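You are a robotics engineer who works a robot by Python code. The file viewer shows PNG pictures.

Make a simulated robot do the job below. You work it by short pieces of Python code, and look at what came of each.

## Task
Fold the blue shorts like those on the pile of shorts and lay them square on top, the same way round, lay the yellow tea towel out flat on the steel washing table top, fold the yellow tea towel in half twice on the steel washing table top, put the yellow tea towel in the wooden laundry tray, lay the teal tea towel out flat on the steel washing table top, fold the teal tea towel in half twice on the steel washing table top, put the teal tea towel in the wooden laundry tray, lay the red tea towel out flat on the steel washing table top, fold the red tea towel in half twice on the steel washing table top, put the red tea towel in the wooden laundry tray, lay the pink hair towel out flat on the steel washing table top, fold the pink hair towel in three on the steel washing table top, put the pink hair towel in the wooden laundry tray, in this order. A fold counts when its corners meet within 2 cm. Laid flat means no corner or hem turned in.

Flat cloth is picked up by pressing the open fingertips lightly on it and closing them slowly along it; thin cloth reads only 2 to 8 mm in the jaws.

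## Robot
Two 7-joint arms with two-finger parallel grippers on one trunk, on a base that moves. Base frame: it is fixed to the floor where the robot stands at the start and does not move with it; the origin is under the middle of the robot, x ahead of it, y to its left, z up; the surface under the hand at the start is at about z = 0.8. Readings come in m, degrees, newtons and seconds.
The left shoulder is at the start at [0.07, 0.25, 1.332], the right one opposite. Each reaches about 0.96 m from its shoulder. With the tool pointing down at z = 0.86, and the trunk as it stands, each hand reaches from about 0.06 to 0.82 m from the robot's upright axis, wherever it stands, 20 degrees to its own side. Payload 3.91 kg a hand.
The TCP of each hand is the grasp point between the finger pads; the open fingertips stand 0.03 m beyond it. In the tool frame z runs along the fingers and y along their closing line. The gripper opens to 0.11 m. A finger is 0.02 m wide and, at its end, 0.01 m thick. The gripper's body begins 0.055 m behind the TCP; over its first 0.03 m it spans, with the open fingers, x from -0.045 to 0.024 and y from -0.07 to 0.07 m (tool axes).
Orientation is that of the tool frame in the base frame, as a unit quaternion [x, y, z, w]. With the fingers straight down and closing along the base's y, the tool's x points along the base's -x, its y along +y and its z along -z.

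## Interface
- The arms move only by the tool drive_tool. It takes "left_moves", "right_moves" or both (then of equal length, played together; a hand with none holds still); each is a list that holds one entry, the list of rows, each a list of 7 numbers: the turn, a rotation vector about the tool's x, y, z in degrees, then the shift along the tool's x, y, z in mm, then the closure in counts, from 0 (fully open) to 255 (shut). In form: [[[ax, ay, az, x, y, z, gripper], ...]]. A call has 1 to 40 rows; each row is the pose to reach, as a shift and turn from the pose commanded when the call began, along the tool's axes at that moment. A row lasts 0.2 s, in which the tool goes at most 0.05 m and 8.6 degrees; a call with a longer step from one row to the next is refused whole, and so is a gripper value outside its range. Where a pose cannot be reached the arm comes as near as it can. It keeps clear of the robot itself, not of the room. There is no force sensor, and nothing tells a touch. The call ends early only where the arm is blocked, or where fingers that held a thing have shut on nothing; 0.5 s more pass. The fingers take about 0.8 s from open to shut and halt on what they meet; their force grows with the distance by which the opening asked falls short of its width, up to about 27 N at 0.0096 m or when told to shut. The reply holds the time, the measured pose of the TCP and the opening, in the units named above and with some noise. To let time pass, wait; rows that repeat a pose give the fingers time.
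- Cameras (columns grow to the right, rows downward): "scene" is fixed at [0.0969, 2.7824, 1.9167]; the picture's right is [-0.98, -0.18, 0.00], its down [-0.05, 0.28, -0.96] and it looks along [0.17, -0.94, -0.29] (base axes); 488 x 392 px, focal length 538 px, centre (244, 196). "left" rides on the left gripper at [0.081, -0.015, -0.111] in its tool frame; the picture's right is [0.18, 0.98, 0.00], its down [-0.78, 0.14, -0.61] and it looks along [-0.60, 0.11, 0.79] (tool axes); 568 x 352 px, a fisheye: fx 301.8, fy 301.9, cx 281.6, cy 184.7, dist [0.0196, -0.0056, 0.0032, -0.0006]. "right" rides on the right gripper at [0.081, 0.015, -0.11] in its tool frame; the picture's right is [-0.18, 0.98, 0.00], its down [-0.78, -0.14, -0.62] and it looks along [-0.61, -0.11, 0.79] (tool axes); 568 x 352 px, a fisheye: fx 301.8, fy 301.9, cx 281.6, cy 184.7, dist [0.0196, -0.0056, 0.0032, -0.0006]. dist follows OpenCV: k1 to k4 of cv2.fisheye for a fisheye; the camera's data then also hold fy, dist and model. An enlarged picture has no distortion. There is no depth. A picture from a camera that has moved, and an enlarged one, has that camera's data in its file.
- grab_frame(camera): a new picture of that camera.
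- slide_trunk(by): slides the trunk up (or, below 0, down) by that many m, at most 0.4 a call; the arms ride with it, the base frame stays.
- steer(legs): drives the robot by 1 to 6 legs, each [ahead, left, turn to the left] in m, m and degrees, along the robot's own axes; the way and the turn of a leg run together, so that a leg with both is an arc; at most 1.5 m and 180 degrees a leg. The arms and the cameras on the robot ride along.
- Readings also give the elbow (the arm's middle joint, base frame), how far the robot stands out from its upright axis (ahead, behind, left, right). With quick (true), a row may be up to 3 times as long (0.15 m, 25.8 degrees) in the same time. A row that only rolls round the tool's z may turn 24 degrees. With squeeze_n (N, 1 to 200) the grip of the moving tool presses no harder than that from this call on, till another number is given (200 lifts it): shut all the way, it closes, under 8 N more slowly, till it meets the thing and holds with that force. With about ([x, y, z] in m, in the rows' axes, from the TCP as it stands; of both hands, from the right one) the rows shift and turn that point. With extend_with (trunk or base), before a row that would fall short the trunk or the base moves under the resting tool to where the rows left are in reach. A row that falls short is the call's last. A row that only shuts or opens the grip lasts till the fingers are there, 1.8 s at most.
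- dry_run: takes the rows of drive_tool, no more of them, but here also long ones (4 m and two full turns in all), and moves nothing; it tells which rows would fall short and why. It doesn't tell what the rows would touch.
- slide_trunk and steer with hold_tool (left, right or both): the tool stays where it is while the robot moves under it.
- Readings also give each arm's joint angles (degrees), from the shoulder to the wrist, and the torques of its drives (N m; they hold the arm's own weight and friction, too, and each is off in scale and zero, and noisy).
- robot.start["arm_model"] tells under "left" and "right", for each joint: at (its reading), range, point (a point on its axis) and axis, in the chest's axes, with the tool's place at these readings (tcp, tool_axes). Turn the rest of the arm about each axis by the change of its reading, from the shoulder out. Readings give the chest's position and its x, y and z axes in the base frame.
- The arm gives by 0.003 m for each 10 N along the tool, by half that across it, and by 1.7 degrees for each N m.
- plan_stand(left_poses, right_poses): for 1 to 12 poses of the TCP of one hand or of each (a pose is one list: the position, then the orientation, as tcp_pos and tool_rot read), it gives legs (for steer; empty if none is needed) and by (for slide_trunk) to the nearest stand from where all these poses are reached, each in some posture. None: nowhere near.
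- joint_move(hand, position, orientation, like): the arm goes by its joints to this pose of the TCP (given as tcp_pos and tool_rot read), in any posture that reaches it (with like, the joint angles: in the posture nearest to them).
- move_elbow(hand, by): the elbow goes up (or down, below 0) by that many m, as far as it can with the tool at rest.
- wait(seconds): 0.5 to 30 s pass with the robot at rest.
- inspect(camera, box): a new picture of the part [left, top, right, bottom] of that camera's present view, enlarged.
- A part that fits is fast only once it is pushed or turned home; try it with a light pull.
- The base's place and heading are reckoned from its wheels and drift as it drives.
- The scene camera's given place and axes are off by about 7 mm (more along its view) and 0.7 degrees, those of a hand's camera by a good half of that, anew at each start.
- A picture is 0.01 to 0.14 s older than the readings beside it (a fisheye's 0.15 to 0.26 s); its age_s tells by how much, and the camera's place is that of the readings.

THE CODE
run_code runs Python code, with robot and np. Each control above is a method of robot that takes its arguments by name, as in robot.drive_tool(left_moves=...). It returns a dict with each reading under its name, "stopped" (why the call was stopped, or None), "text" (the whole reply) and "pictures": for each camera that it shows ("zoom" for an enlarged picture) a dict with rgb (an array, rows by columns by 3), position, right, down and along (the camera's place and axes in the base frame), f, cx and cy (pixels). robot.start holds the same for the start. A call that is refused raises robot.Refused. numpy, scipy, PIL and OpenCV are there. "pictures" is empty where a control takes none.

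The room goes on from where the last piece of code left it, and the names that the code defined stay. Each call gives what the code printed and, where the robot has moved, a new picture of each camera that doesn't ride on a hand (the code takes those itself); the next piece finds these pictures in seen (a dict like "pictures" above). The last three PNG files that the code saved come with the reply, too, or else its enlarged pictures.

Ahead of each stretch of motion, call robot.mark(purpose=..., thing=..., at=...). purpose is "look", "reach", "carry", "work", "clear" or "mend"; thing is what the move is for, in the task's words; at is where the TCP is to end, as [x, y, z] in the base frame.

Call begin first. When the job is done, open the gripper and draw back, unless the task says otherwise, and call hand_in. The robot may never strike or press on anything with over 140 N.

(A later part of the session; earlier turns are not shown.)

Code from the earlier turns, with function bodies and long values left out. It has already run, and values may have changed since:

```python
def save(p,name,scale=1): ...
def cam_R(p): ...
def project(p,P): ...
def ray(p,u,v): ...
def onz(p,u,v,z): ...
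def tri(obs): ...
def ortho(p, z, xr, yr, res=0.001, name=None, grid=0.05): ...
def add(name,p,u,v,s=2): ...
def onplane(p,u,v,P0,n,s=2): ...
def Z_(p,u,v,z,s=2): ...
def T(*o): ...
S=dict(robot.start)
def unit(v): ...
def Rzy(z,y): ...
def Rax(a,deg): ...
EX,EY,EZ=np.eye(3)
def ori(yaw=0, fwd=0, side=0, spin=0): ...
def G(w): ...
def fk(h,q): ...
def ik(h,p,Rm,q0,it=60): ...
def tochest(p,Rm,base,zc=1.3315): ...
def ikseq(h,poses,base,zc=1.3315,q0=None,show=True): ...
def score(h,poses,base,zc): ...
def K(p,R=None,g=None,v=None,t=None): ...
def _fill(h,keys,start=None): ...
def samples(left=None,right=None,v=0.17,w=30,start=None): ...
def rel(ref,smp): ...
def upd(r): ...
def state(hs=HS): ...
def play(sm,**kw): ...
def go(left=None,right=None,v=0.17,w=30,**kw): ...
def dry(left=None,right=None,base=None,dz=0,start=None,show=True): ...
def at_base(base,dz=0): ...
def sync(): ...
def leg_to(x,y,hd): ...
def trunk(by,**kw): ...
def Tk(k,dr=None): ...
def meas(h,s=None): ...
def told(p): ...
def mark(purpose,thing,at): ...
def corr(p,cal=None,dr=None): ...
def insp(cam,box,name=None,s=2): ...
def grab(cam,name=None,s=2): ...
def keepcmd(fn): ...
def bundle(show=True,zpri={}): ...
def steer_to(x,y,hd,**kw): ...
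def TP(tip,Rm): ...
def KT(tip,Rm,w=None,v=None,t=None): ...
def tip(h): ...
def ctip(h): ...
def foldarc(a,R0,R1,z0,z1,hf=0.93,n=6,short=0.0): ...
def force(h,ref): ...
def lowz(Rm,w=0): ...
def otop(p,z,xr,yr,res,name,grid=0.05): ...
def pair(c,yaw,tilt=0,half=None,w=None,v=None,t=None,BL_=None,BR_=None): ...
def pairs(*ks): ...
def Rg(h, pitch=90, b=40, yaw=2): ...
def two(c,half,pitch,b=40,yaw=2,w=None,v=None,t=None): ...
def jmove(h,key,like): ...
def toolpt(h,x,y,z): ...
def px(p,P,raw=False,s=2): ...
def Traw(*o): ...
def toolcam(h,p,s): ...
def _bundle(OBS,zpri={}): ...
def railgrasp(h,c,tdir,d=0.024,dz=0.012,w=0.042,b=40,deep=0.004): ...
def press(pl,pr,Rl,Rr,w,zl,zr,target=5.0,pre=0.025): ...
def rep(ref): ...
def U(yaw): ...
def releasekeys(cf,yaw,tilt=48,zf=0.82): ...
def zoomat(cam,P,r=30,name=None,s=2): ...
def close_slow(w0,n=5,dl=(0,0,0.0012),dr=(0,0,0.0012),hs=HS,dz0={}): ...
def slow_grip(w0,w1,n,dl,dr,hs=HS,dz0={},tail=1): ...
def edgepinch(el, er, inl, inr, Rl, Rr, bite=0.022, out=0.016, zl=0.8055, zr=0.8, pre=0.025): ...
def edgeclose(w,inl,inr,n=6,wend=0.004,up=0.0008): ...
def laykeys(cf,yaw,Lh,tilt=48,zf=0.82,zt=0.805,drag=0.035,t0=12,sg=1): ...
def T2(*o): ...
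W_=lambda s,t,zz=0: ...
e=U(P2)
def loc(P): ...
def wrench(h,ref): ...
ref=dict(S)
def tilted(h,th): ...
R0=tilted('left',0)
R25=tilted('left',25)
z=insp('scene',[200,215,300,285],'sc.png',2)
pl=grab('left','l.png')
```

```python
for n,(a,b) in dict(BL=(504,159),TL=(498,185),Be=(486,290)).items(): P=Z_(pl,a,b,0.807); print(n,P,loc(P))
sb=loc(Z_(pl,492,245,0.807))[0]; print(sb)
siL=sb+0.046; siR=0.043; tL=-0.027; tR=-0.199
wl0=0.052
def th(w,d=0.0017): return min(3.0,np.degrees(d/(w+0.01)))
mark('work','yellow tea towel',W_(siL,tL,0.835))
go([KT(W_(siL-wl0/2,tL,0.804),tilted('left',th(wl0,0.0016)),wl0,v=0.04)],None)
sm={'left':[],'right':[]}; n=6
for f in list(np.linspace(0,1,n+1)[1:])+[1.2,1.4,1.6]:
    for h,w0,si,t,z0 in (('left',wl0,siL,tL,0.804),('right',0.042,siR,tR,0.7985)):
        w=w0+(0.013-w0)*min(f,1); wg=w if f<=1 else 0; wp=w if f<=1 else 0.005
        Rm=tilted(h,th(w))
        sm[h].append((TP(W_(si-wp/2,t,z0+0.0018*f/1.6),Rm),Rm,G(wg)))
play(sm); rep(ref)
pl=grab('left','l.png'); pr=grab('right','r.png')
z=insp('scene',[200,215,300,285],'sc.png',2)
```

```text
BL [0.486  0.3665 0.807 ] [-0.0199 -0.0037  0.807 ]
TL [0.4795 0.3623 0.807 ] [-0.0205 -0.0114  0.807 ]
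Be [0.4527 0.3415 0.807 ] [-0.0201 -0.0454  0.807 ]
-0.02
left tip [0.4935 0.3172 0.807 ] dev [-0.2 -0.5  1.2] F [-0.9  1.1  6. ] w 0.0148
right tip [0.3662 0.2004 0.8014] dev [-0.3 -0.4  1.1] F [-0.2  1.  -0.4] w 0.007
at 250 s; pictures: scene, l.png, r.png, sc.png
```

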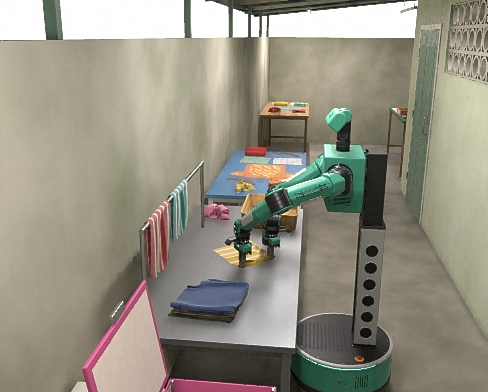

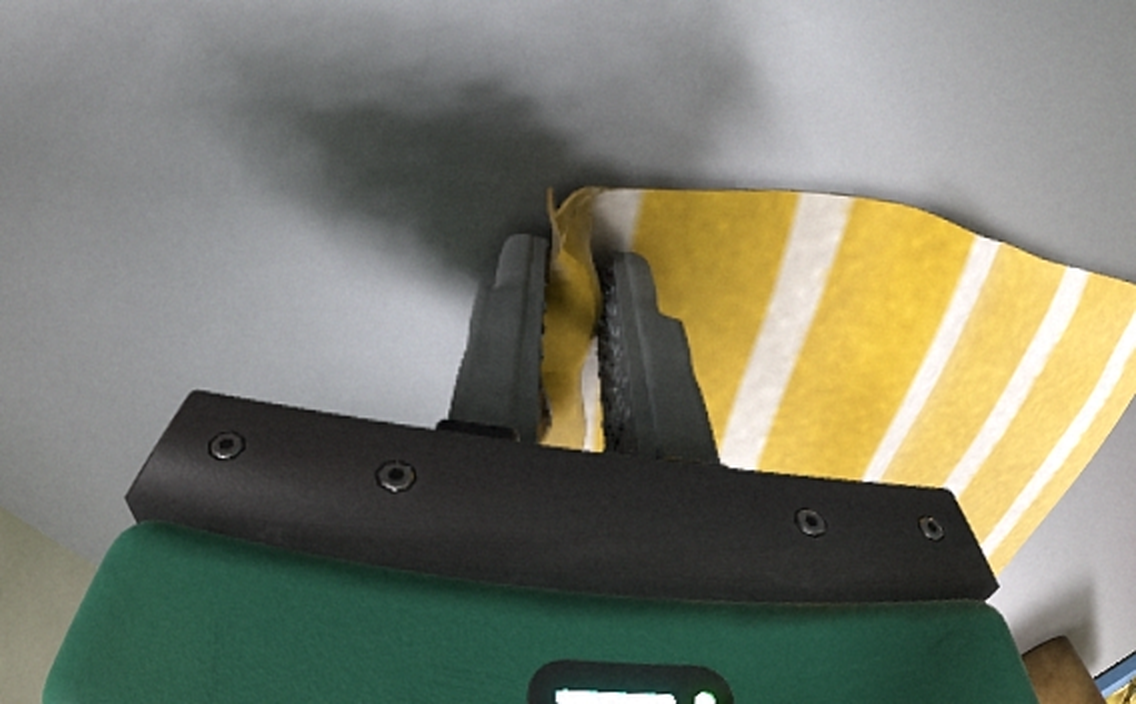

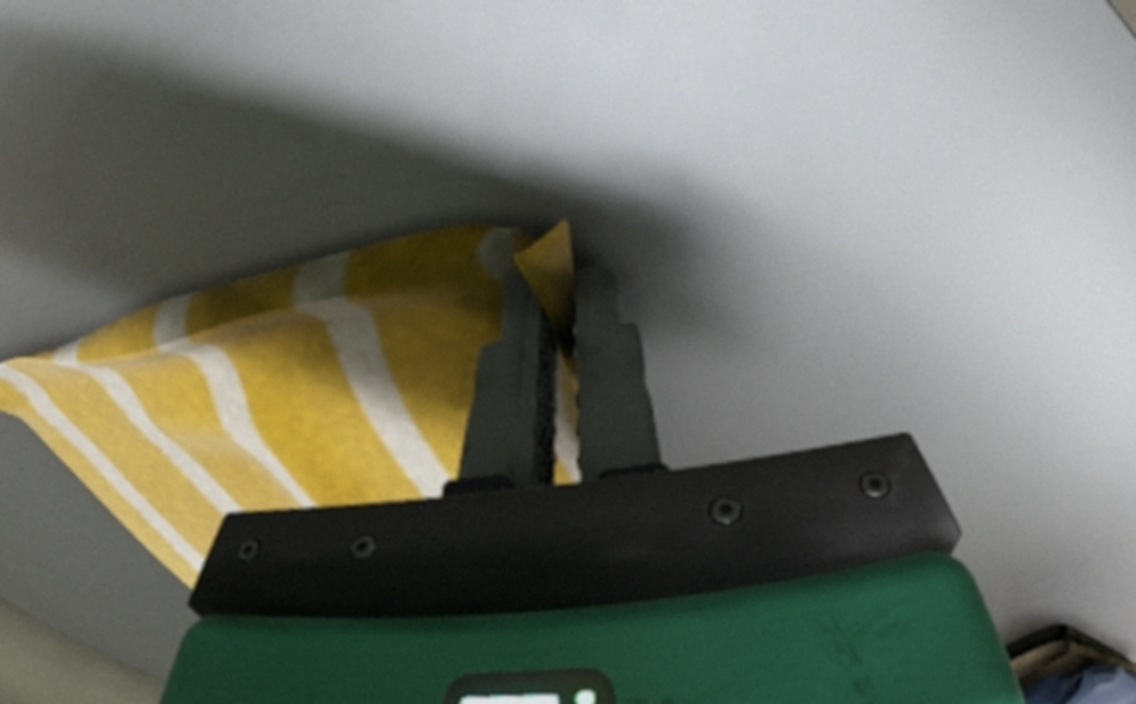

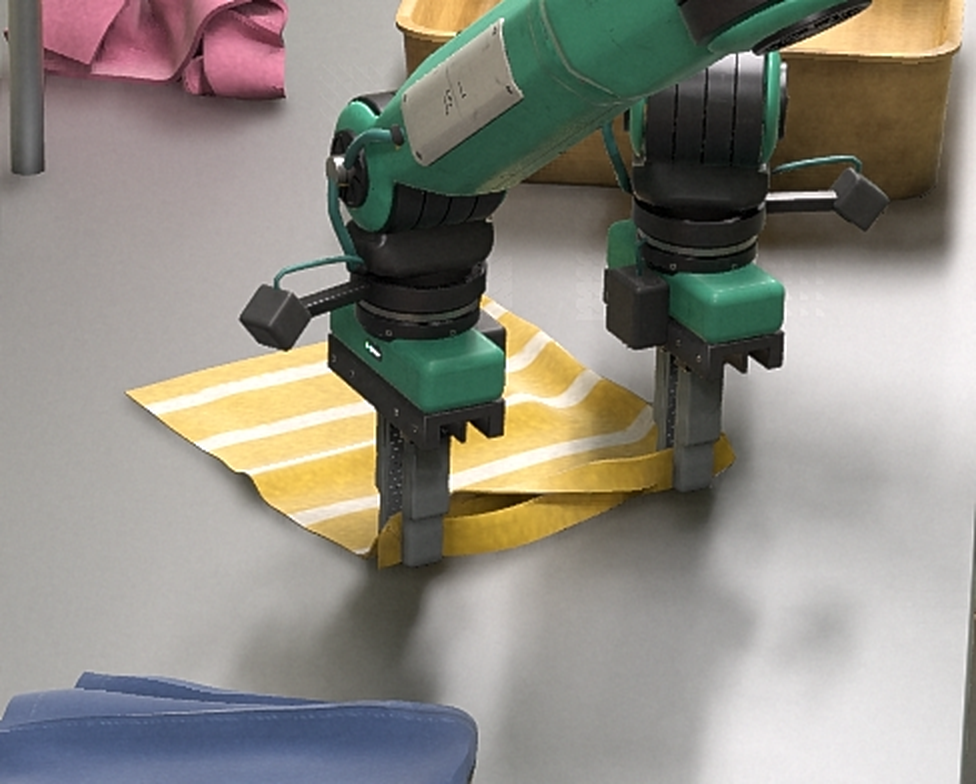

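```python
r=robot.wait(seconds=0.5); upd(r); rep(ref)
zl=insp('left',[230,80,350,230],'l2.png',2)
zr=insp('right',[230,90,330,220],'r2.png',1)
z2=insp('scene',[232,252,278,280],'sc.png',2)
```

```text
left tip [0.4935 0.3172 0.807 ] dev [-0.2 -0.5  1.2] F [-1.3  0.5  6.1] w 0.0148
right tip [0.3661 0.2005 0.8014] dev [-0.5 -0.3  1.1] F [ 0.   0.6 -0.1] w 0.007
at 250 s; pictures: scene, l2.png, r2.png, sc.png
```

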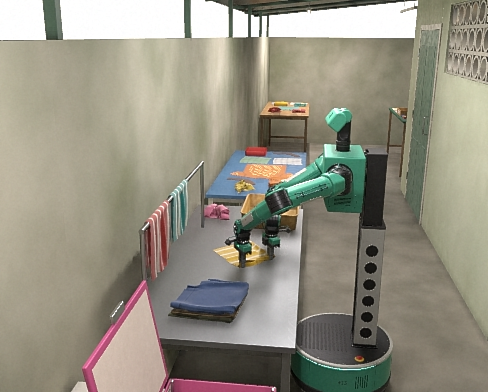

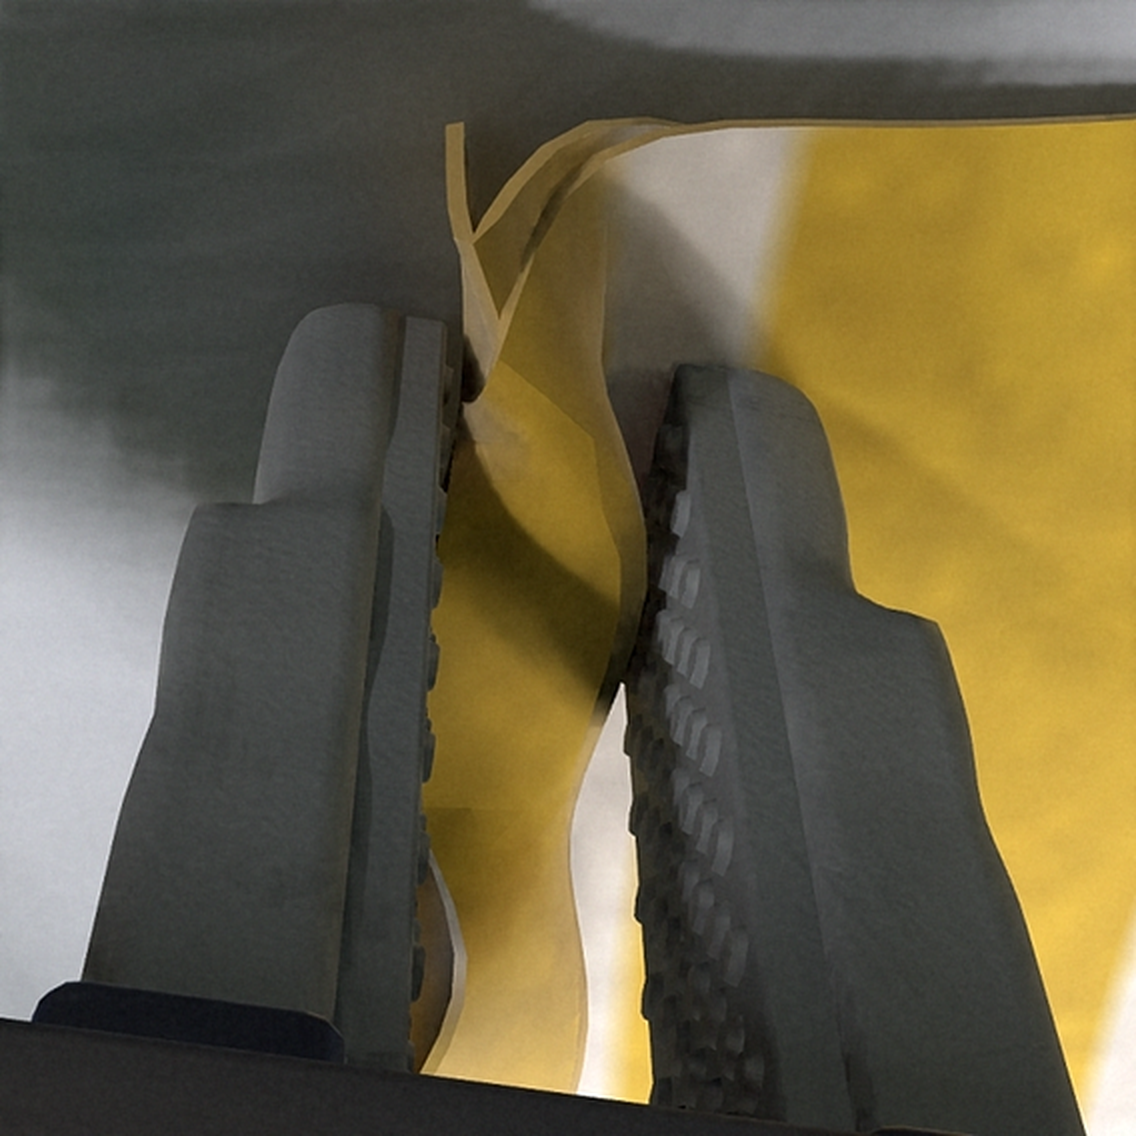

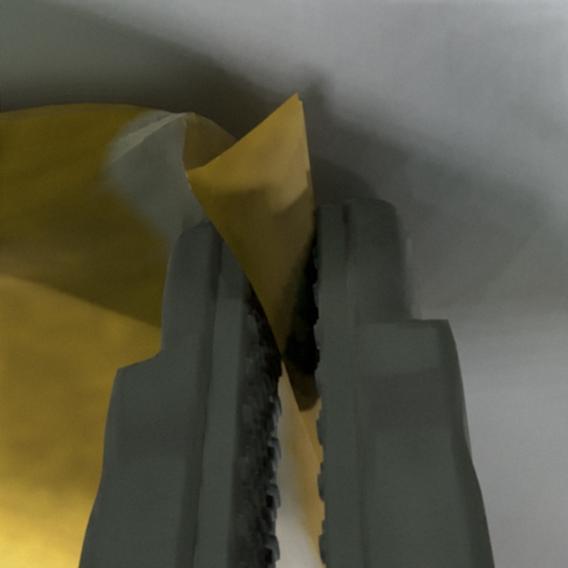

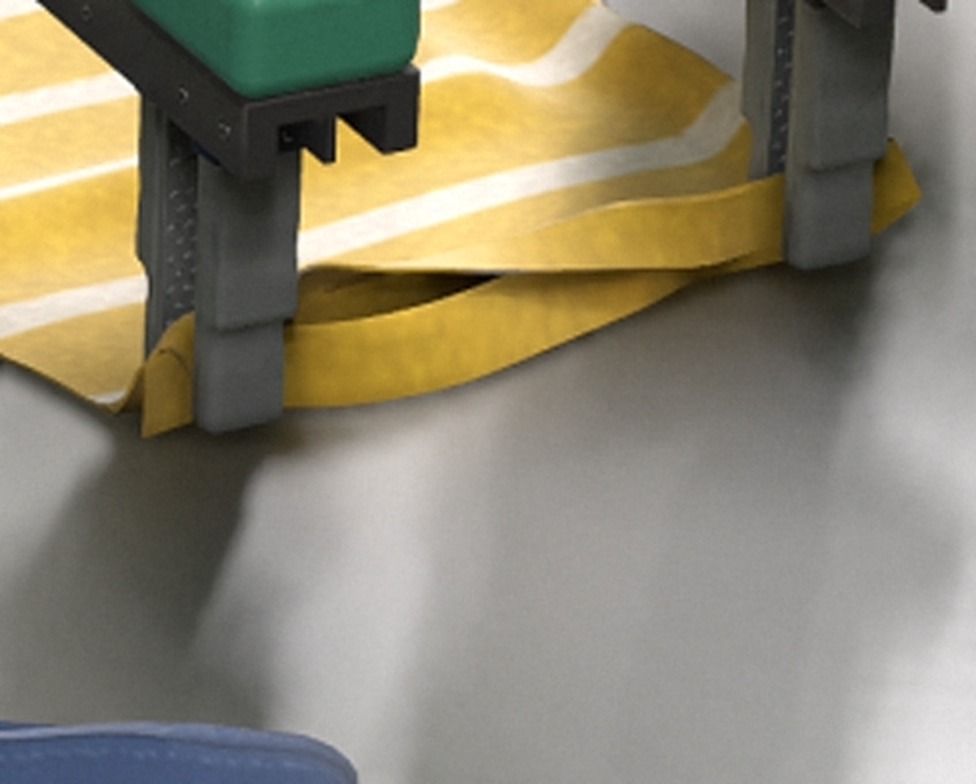

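```python
mark('mend','yellow tea towel',W_(siL,tL,0.842))
Rm=tilted('left',0)
rows=[(TP(W_(siL-0.009,tL,0.8065),Rm),Rm,G(0.023)),(TP(W_(siL-0.0095,tL-0.001,0.8075),Rm),Rm,G(0.023)),(TP(W_(siL-0.0085,tL-0.003,0.812),Rm),Rm,G(0.021)),(TP(W_(siL-0.005,tL-0.004,0.8145),Rm),Rm,G(0.013)),(TP(W_(siL-0.003,tL-0.004,0.815),Rm),Rm,255),(TP(W_(siL-0.003,tL-0.004,0.8155),Rm),Rm,255),(TP(W_(siL-0.003,tL-0.004,0.816),Rm),Rm,255)]
play({'left':rows}); rep(ref)
zl=insp('left',[230,80,350,230],'l2.png',2)
z2=insp('scene',[232,252,278,280],'sc.png',2)
```

```text
left tip [0.4897 0.3153 0.8166] dev [-0.4 -0.5  0.6] F [-2.2 -0.2  2.3] w 0.0031
right tip [0.3661 0.2005 0.8014] dev [-0.5 -0.3  1.1] F [-0.3  1.3 -0.1] w 0.007
at 252 s; pictures: scene, l2.png, sc.png
```

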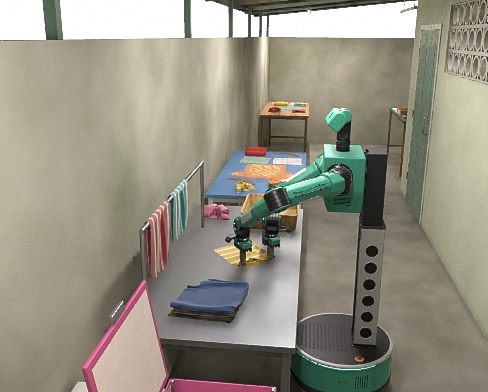

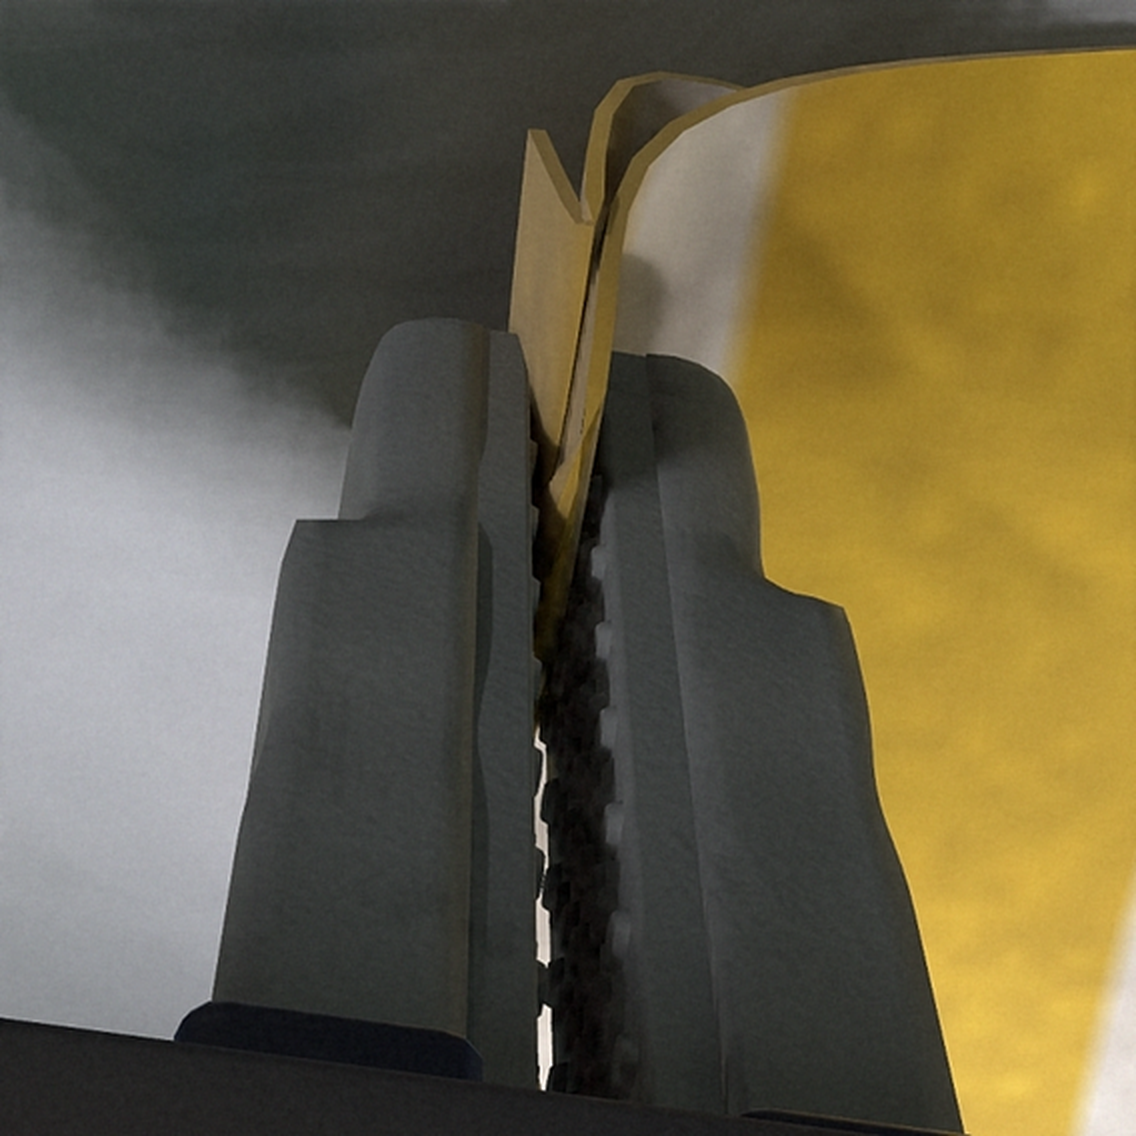

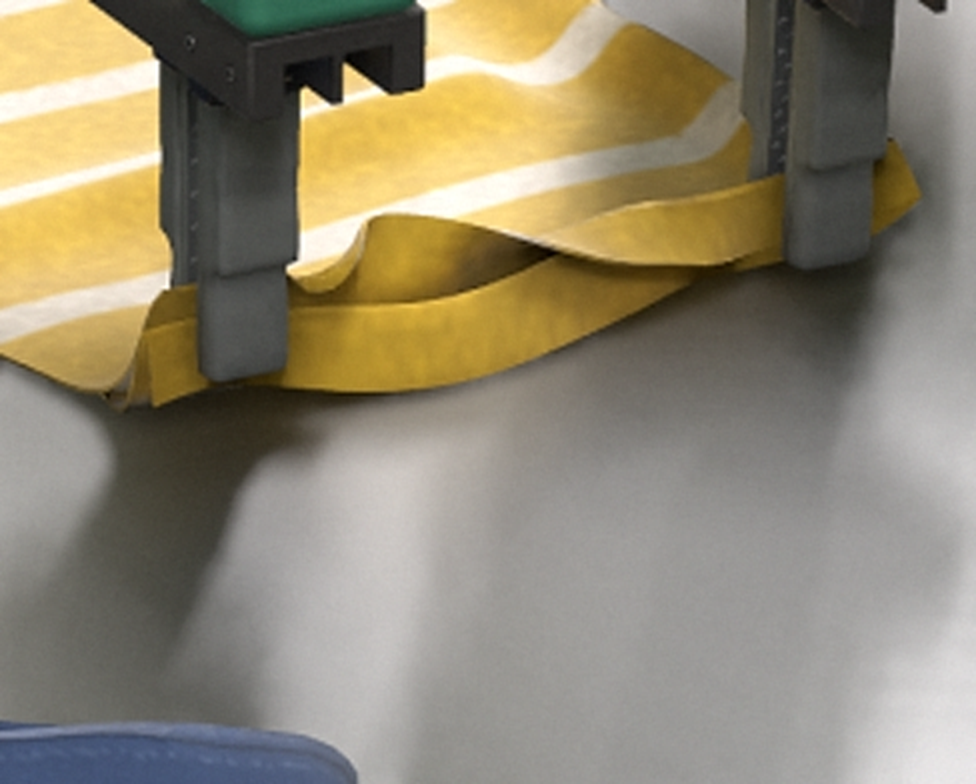

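```python
z=insp('scene',[200,215,300,285],'sc.png',2)
zr=insp('right',[0,110,200,330],'r2.png',2)
P=Z_(z,124,393,0.808); print(P,loc(P))
otop(zr,0.808,(0.38,0.72),(-0.1,0.25),0.0004,'tr.png',0.05)
print(loc(tip('left')),loc(tip('right')))
```

```text
[0.6898 0.1377 0.808 ] [0.2854 0.0213 0.808 ]
[ 0.0231 -0.0316  0.8166] [ 0.0404 -0.1994  0.8014]
at 252 s; pictures: sc.png, r2.png, tr.png
```

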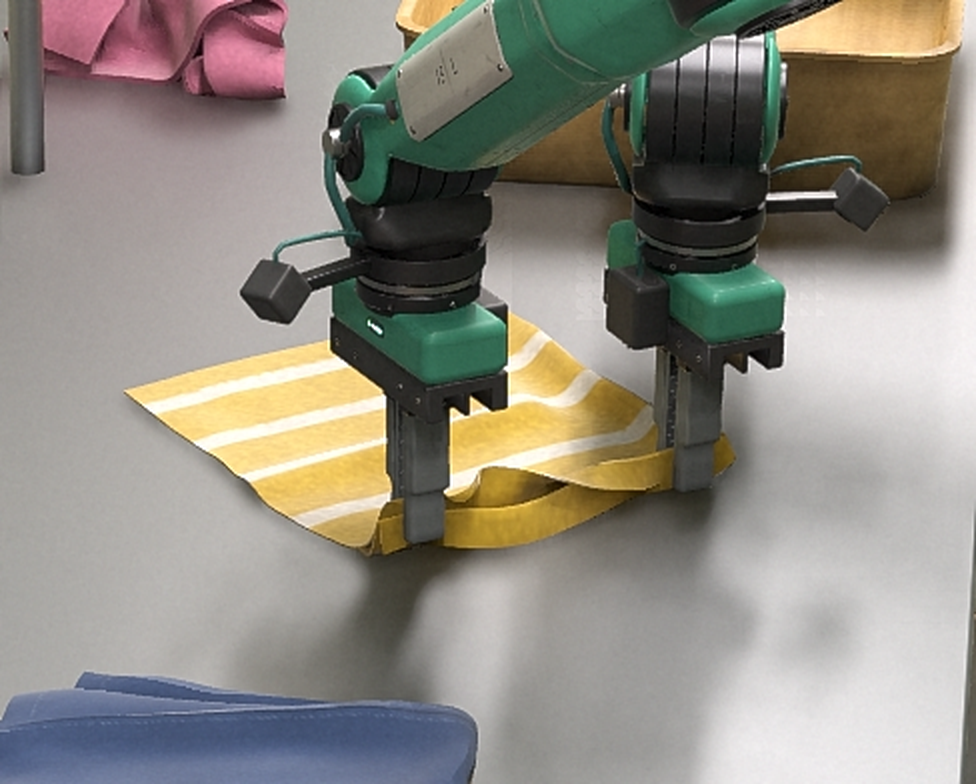

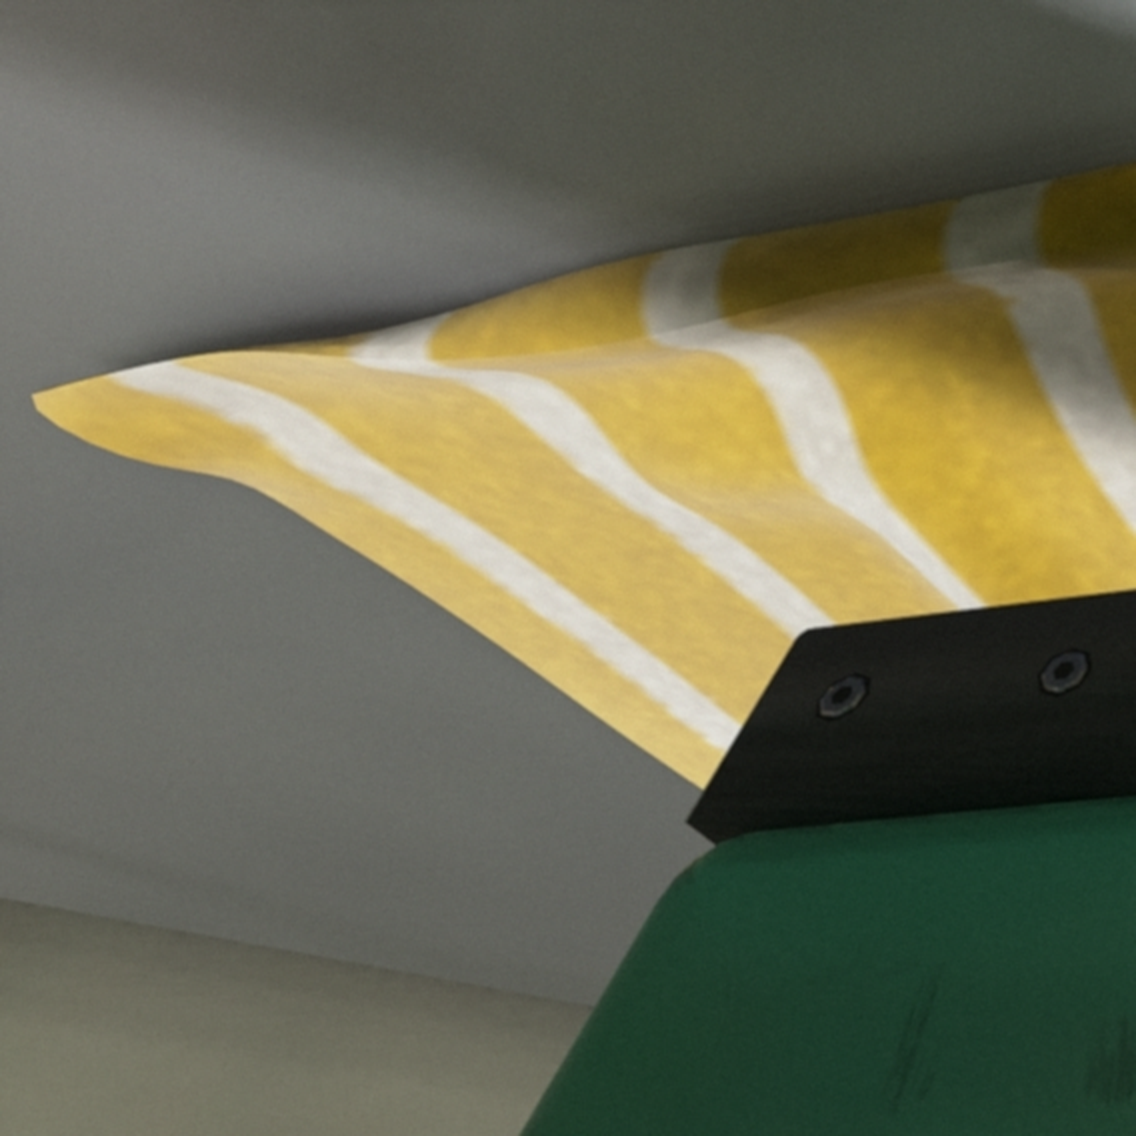

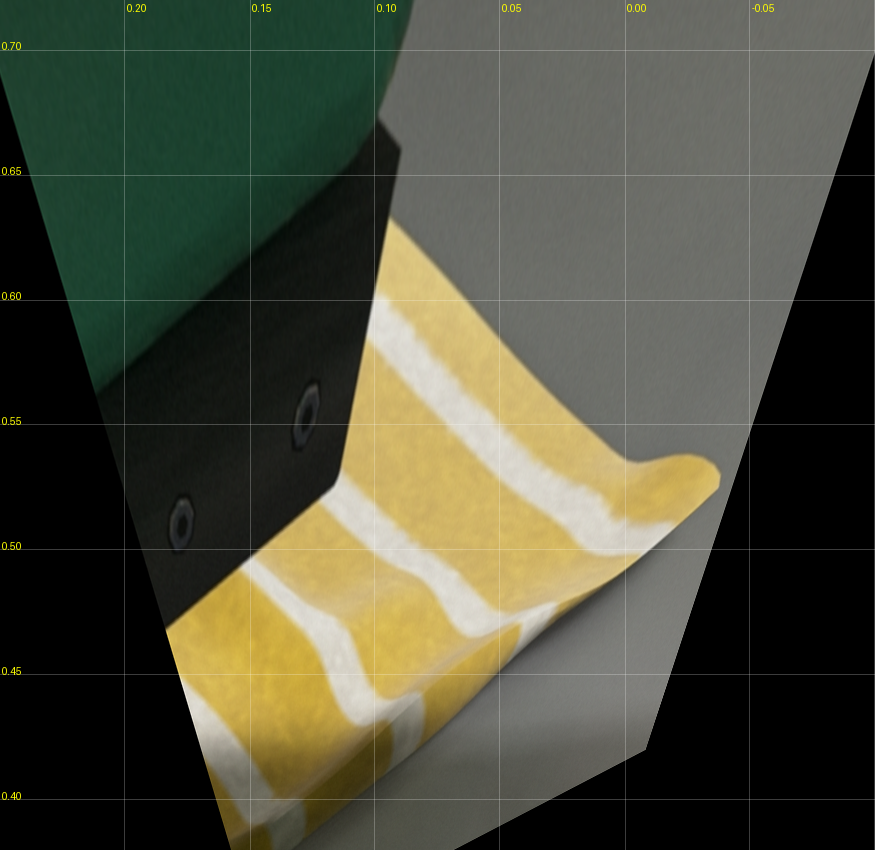

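```python
P1=41.5; P2=P1-90; u=U(P1); e=U(P2); Y=Rax(EZ,P2); O=np.array([0.486,0.3665,0])
a=loc(ctip('left')); b=loc(ctip('right')); print(a,b,loc([0.684,0.137,0]),loc([0.537,0,0]))
TRs=loc([0.684,0.137,0])
def arc(h,p0,s1,t1,z1,th1,n=5,hf=0.95):
    sm_=(p0[0]+s1)/2; r=(s1-p0[0])/2; out=[]
    for i in range(1,n+1):
        f=i/n; an=np.pi*f*0.88
        out.append(KT(W_(sm_-r*np.cos(an),p0[1]+(t1-p0[1])*f,p0[2]+(z1-p0[2])*f+hf*r*np.sin(an)),tilted(h,th1*f)))
    return out
dt=TRs[1]-0.028-a[1]
L=arc('left',a,TRs[0]-0.035,a[1]+dt,0.818,-22); R_=arc('right',b,TRs[0]+0.004-0.045,b[1]+dt,0.818,-22)
r=dry(L,R_)
for k1,k2 in zip(L,R_): print(loc(k1['p']+0.03*k1['R'][:,2]),loc(k2['p']+0.03*k2['R'][:,2]))
if 'every row' in r['text']:
    mark('work','yellow tea towel',L[-1]['p'])
    go(L,R_,v=0.13); rep(ref)
    z=insp('scene',[200,215,300,285],'sc.png',2)
    pl=grab('left','l.png'); pr=grab('right','r.png')
```

```text
[ 0.0407 -0.0306  0.816 ] [ 0.045  -0.1994  0.8003] [ 0.3031 -0.0038  0.    ] [ 0.3083 -0.2047  0.    ]
10 rows: every row is in reach
[ 0.0576 -0.0308  0.8731] [ 0.0612 -0.1996  0.858 ]
[ 0.1034 -0.0311  0.9133] [ 0.1049 -0.1999  0.8996]
[ 0.1644 -0.0313  0.9248] [ 0.1631 -0.2001  0.9136]
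[ 0.2224 -0.0316  0.9042] [ 0.2185 -0.2004  0.8971]
[ 0.2601 -0.0318  0.8578] [ 0.2545 -0.2006  0.856 ]
left tip [0.6343 0.149  0.8579] dev [-0.3 -1.6  0.1] F [-6.  -1.1 -9.3] w 0.0031
right tip [0.504  0.0433 0.8566] dev [-0.6  0.3  0.7] F [-0.6 11.1 -7.4] w 0.0066
at 256 s; pictures: scene, sc.png, l.png, r.png
```

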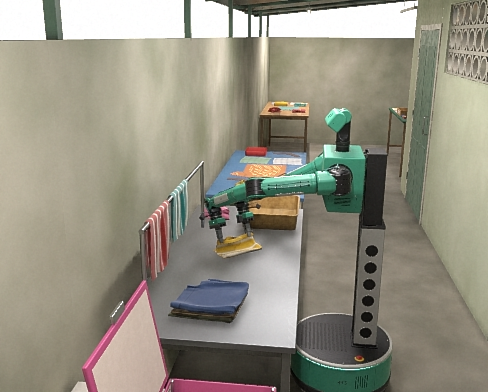

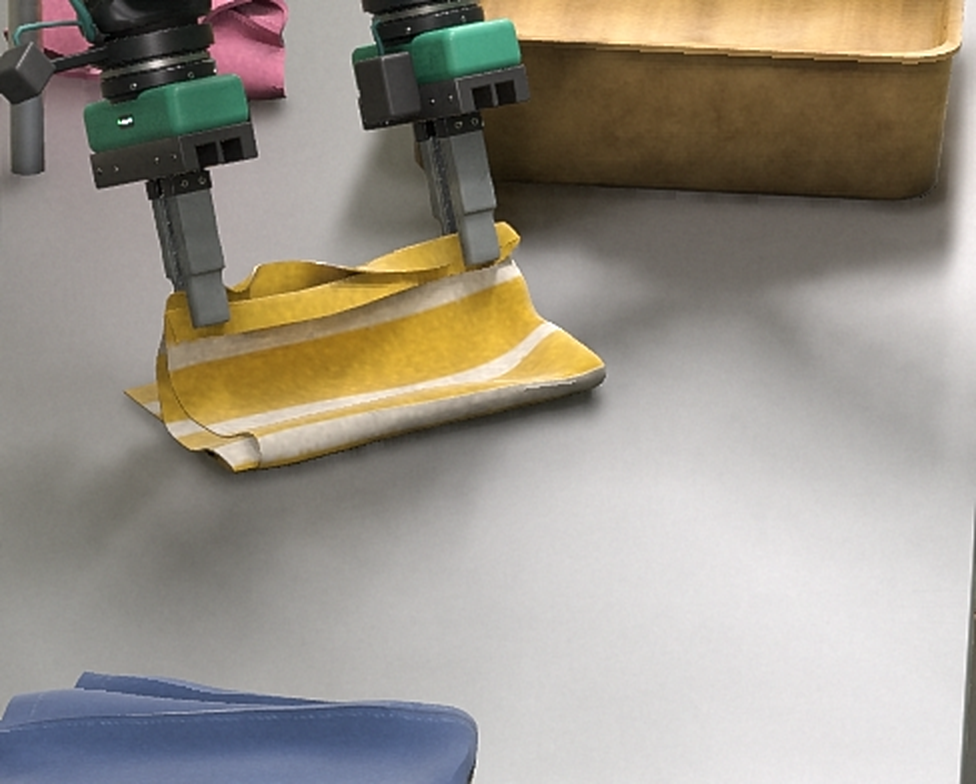

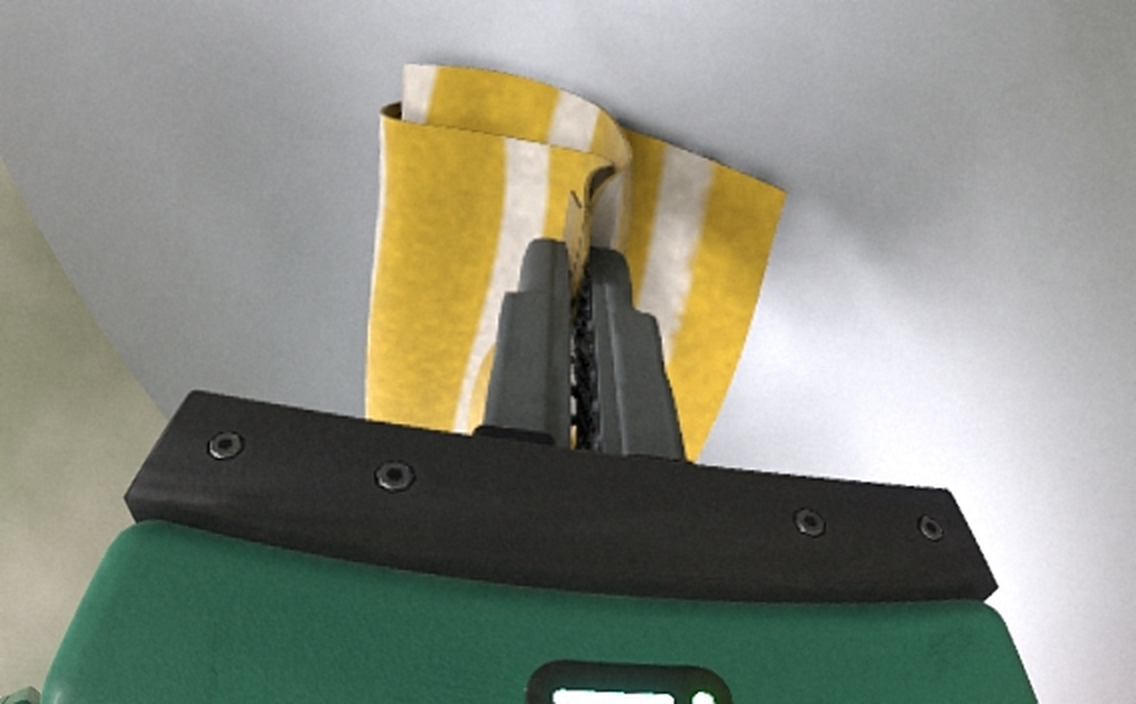

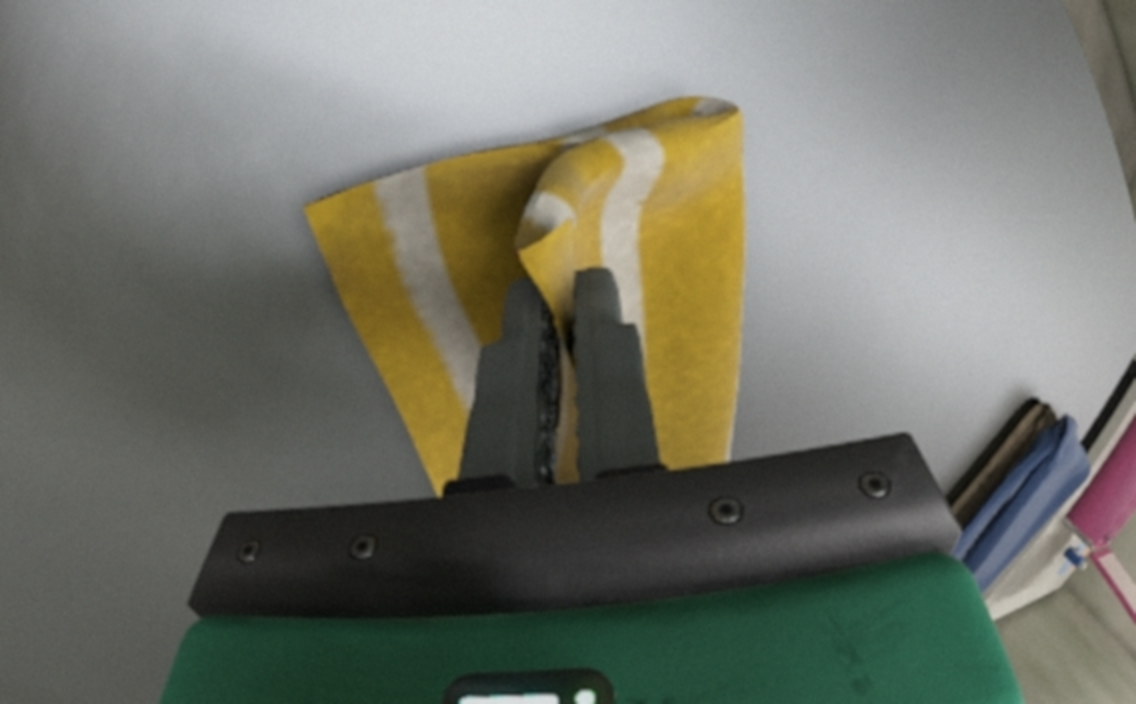

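```python
P=Z_(pl,787,192,0.808); print('TR',P,loc(P), 'scene',loc(Z_(z,123,390,0.808)))
P=Z_(pr,304,209,0.806); print('foldR',P,loc(P))
P=Z_(pr,440,495,0.803); print('edge',P,loc(P))
P=Z_(pl,700,460,0.808); print('edge',P,loc(P))
for nm,pp in dict(inner=(404,65),outer=(383,112)).items(): print(nm,loc(Z_(pl,*pp,0.815)))
print(loc(tip('left')),loc(tip('right')))
zl=insp('left',[180,20,420,200],'l2.png',2)
z2=insp('scene',[210,240,240,264],'sc.png',2)
```

```text
TR [0.6836 0.1312 0.808 ] [ 0.3071 -0.0079  0.808 ] scene [ 0.3105 -0.0007  0.808 ]
foldR [ 0.5198 -0.0268  0.806 ] [ 0.3169 -0.2353  0.806 ]
edge [0.6221 0.0679 0.803 ] [ 0.3138 -0.0959  0.803 ]
edge [0.605  0.0515 0.808 ] [ 0.3147 -0.1196  0.808 ]
inner [0.1742 0.     0.815 ]
outer [ 0.1667 -0.0187  0.815 ]
[ 0.2611 -0.033   0.8579] [ 0.254  -0.2007  0.8566]
at 256 s; pictures: l2.png, sc.png
```

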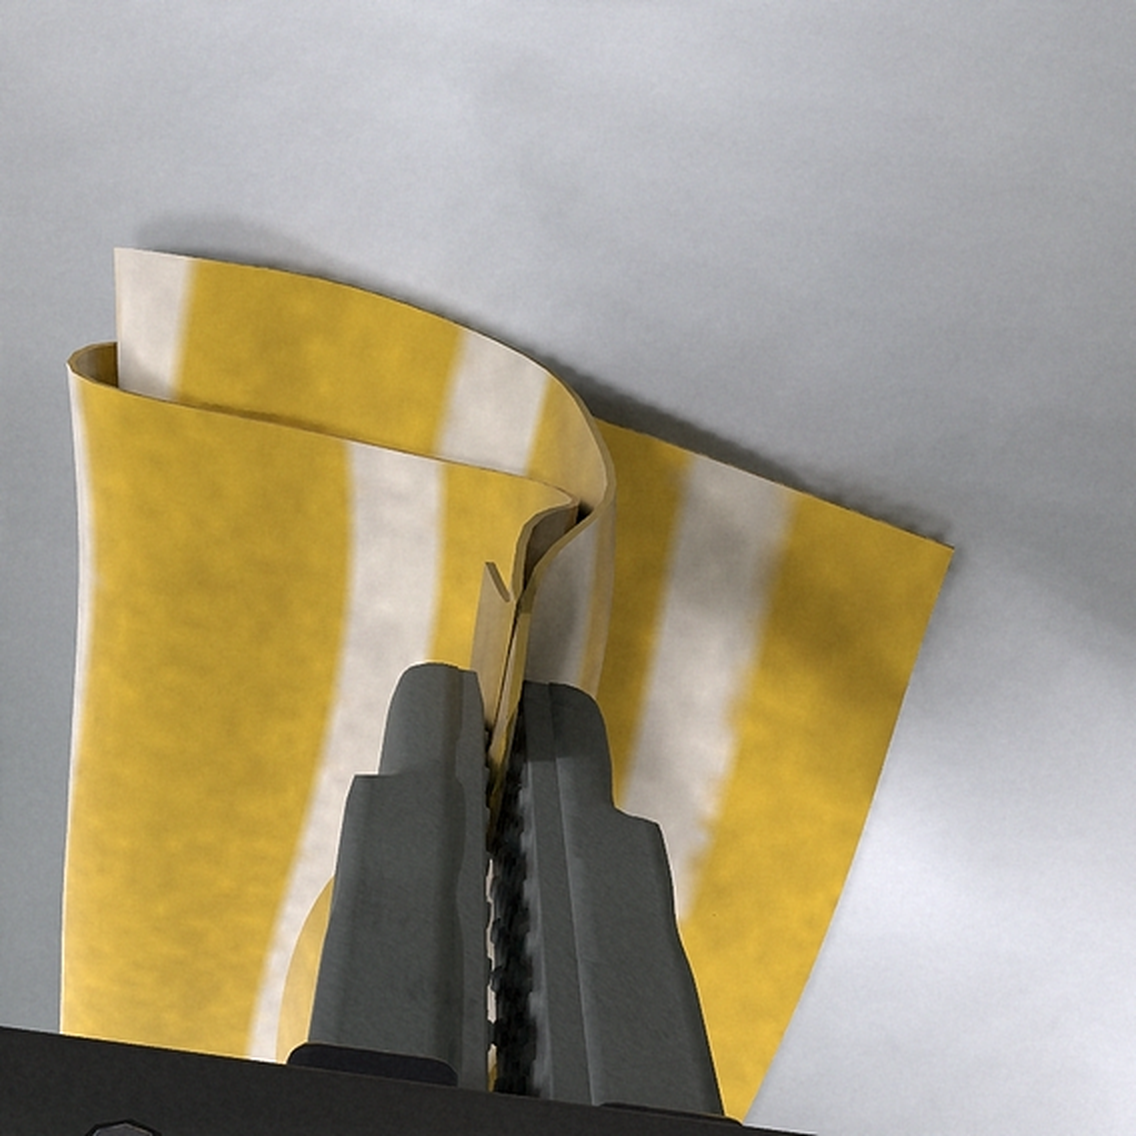

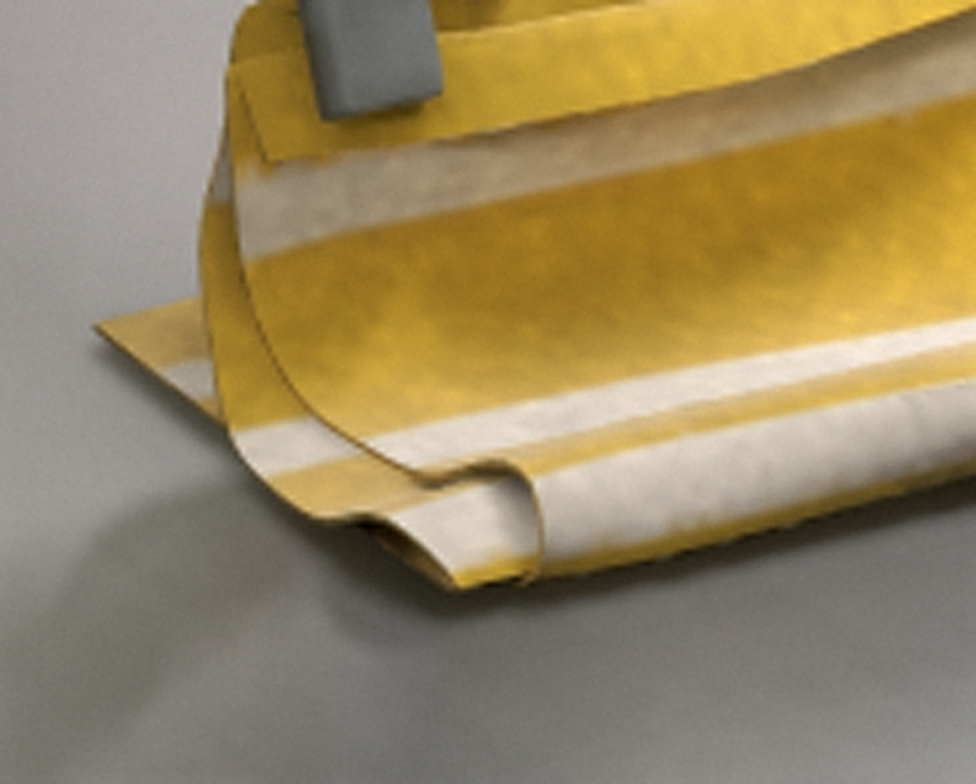

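```python
sL,tL,sR,tR=0.270,-0.040,0.270,-0.209
go([KT(W_(sL+0.001,tL+0.002,0.832),tilted('left',-25),v=0.07),KT(W_(sL,tL,0.8175),tilted('left',-26),v=0.05)],[KT(W_(sR,tR+0.002,0.830),tilted('right',-25),v=0.07),KT(W_(sR,tR,0.8135),tilted('right',-26),v=0.05)])
rep(ref)
z0=insp('scene',[205,225,275,280],'sc0.png',2)
go([KT(W_(sL+0.006,tL,0.8235),tilted('left',-18),0.024,t=0.6),KT(W_(sL+0.018,tL,0.820),tilted('left',0),0.06,t=0.8)],[KT(W_(sR+0.006,tR,0.8195),tilted('right',-18),0.024,t=0.6),KT(W_(sR+0.018,tR,0.817),tilted('right',0),0.06,t=0.8)])
rep(ref)
z=insp('scene',[205,225,275,280],'sc.png',2)
pl=grab('left','l.png'); pr=grab('right','r.png')
```

```text
left tip [0.6354 0.1359 0.8186] dev [ 0.4 -2.   1. ] F [-6.4 -0.7 -7.8] w 0.0031
right tip [0.5084 0.0259 0.8144] dev [0.1 0.1 0.8] F [ 1.8 11.9 -7.6] w 0.0066
left tip [0.6466 0.1244 0.82  ] dev [-0.2  0.   0. ] F [-2.6 -1.5 -9.2] w 0.0601
right tip [0.5202 0.0127 0.8179] dev [-0.2  0.2  0.9] F [-0.7 10.3 -6.8] w 0.0605
at 260 s; pictures: scene, sc.png, l.png, r.png
```

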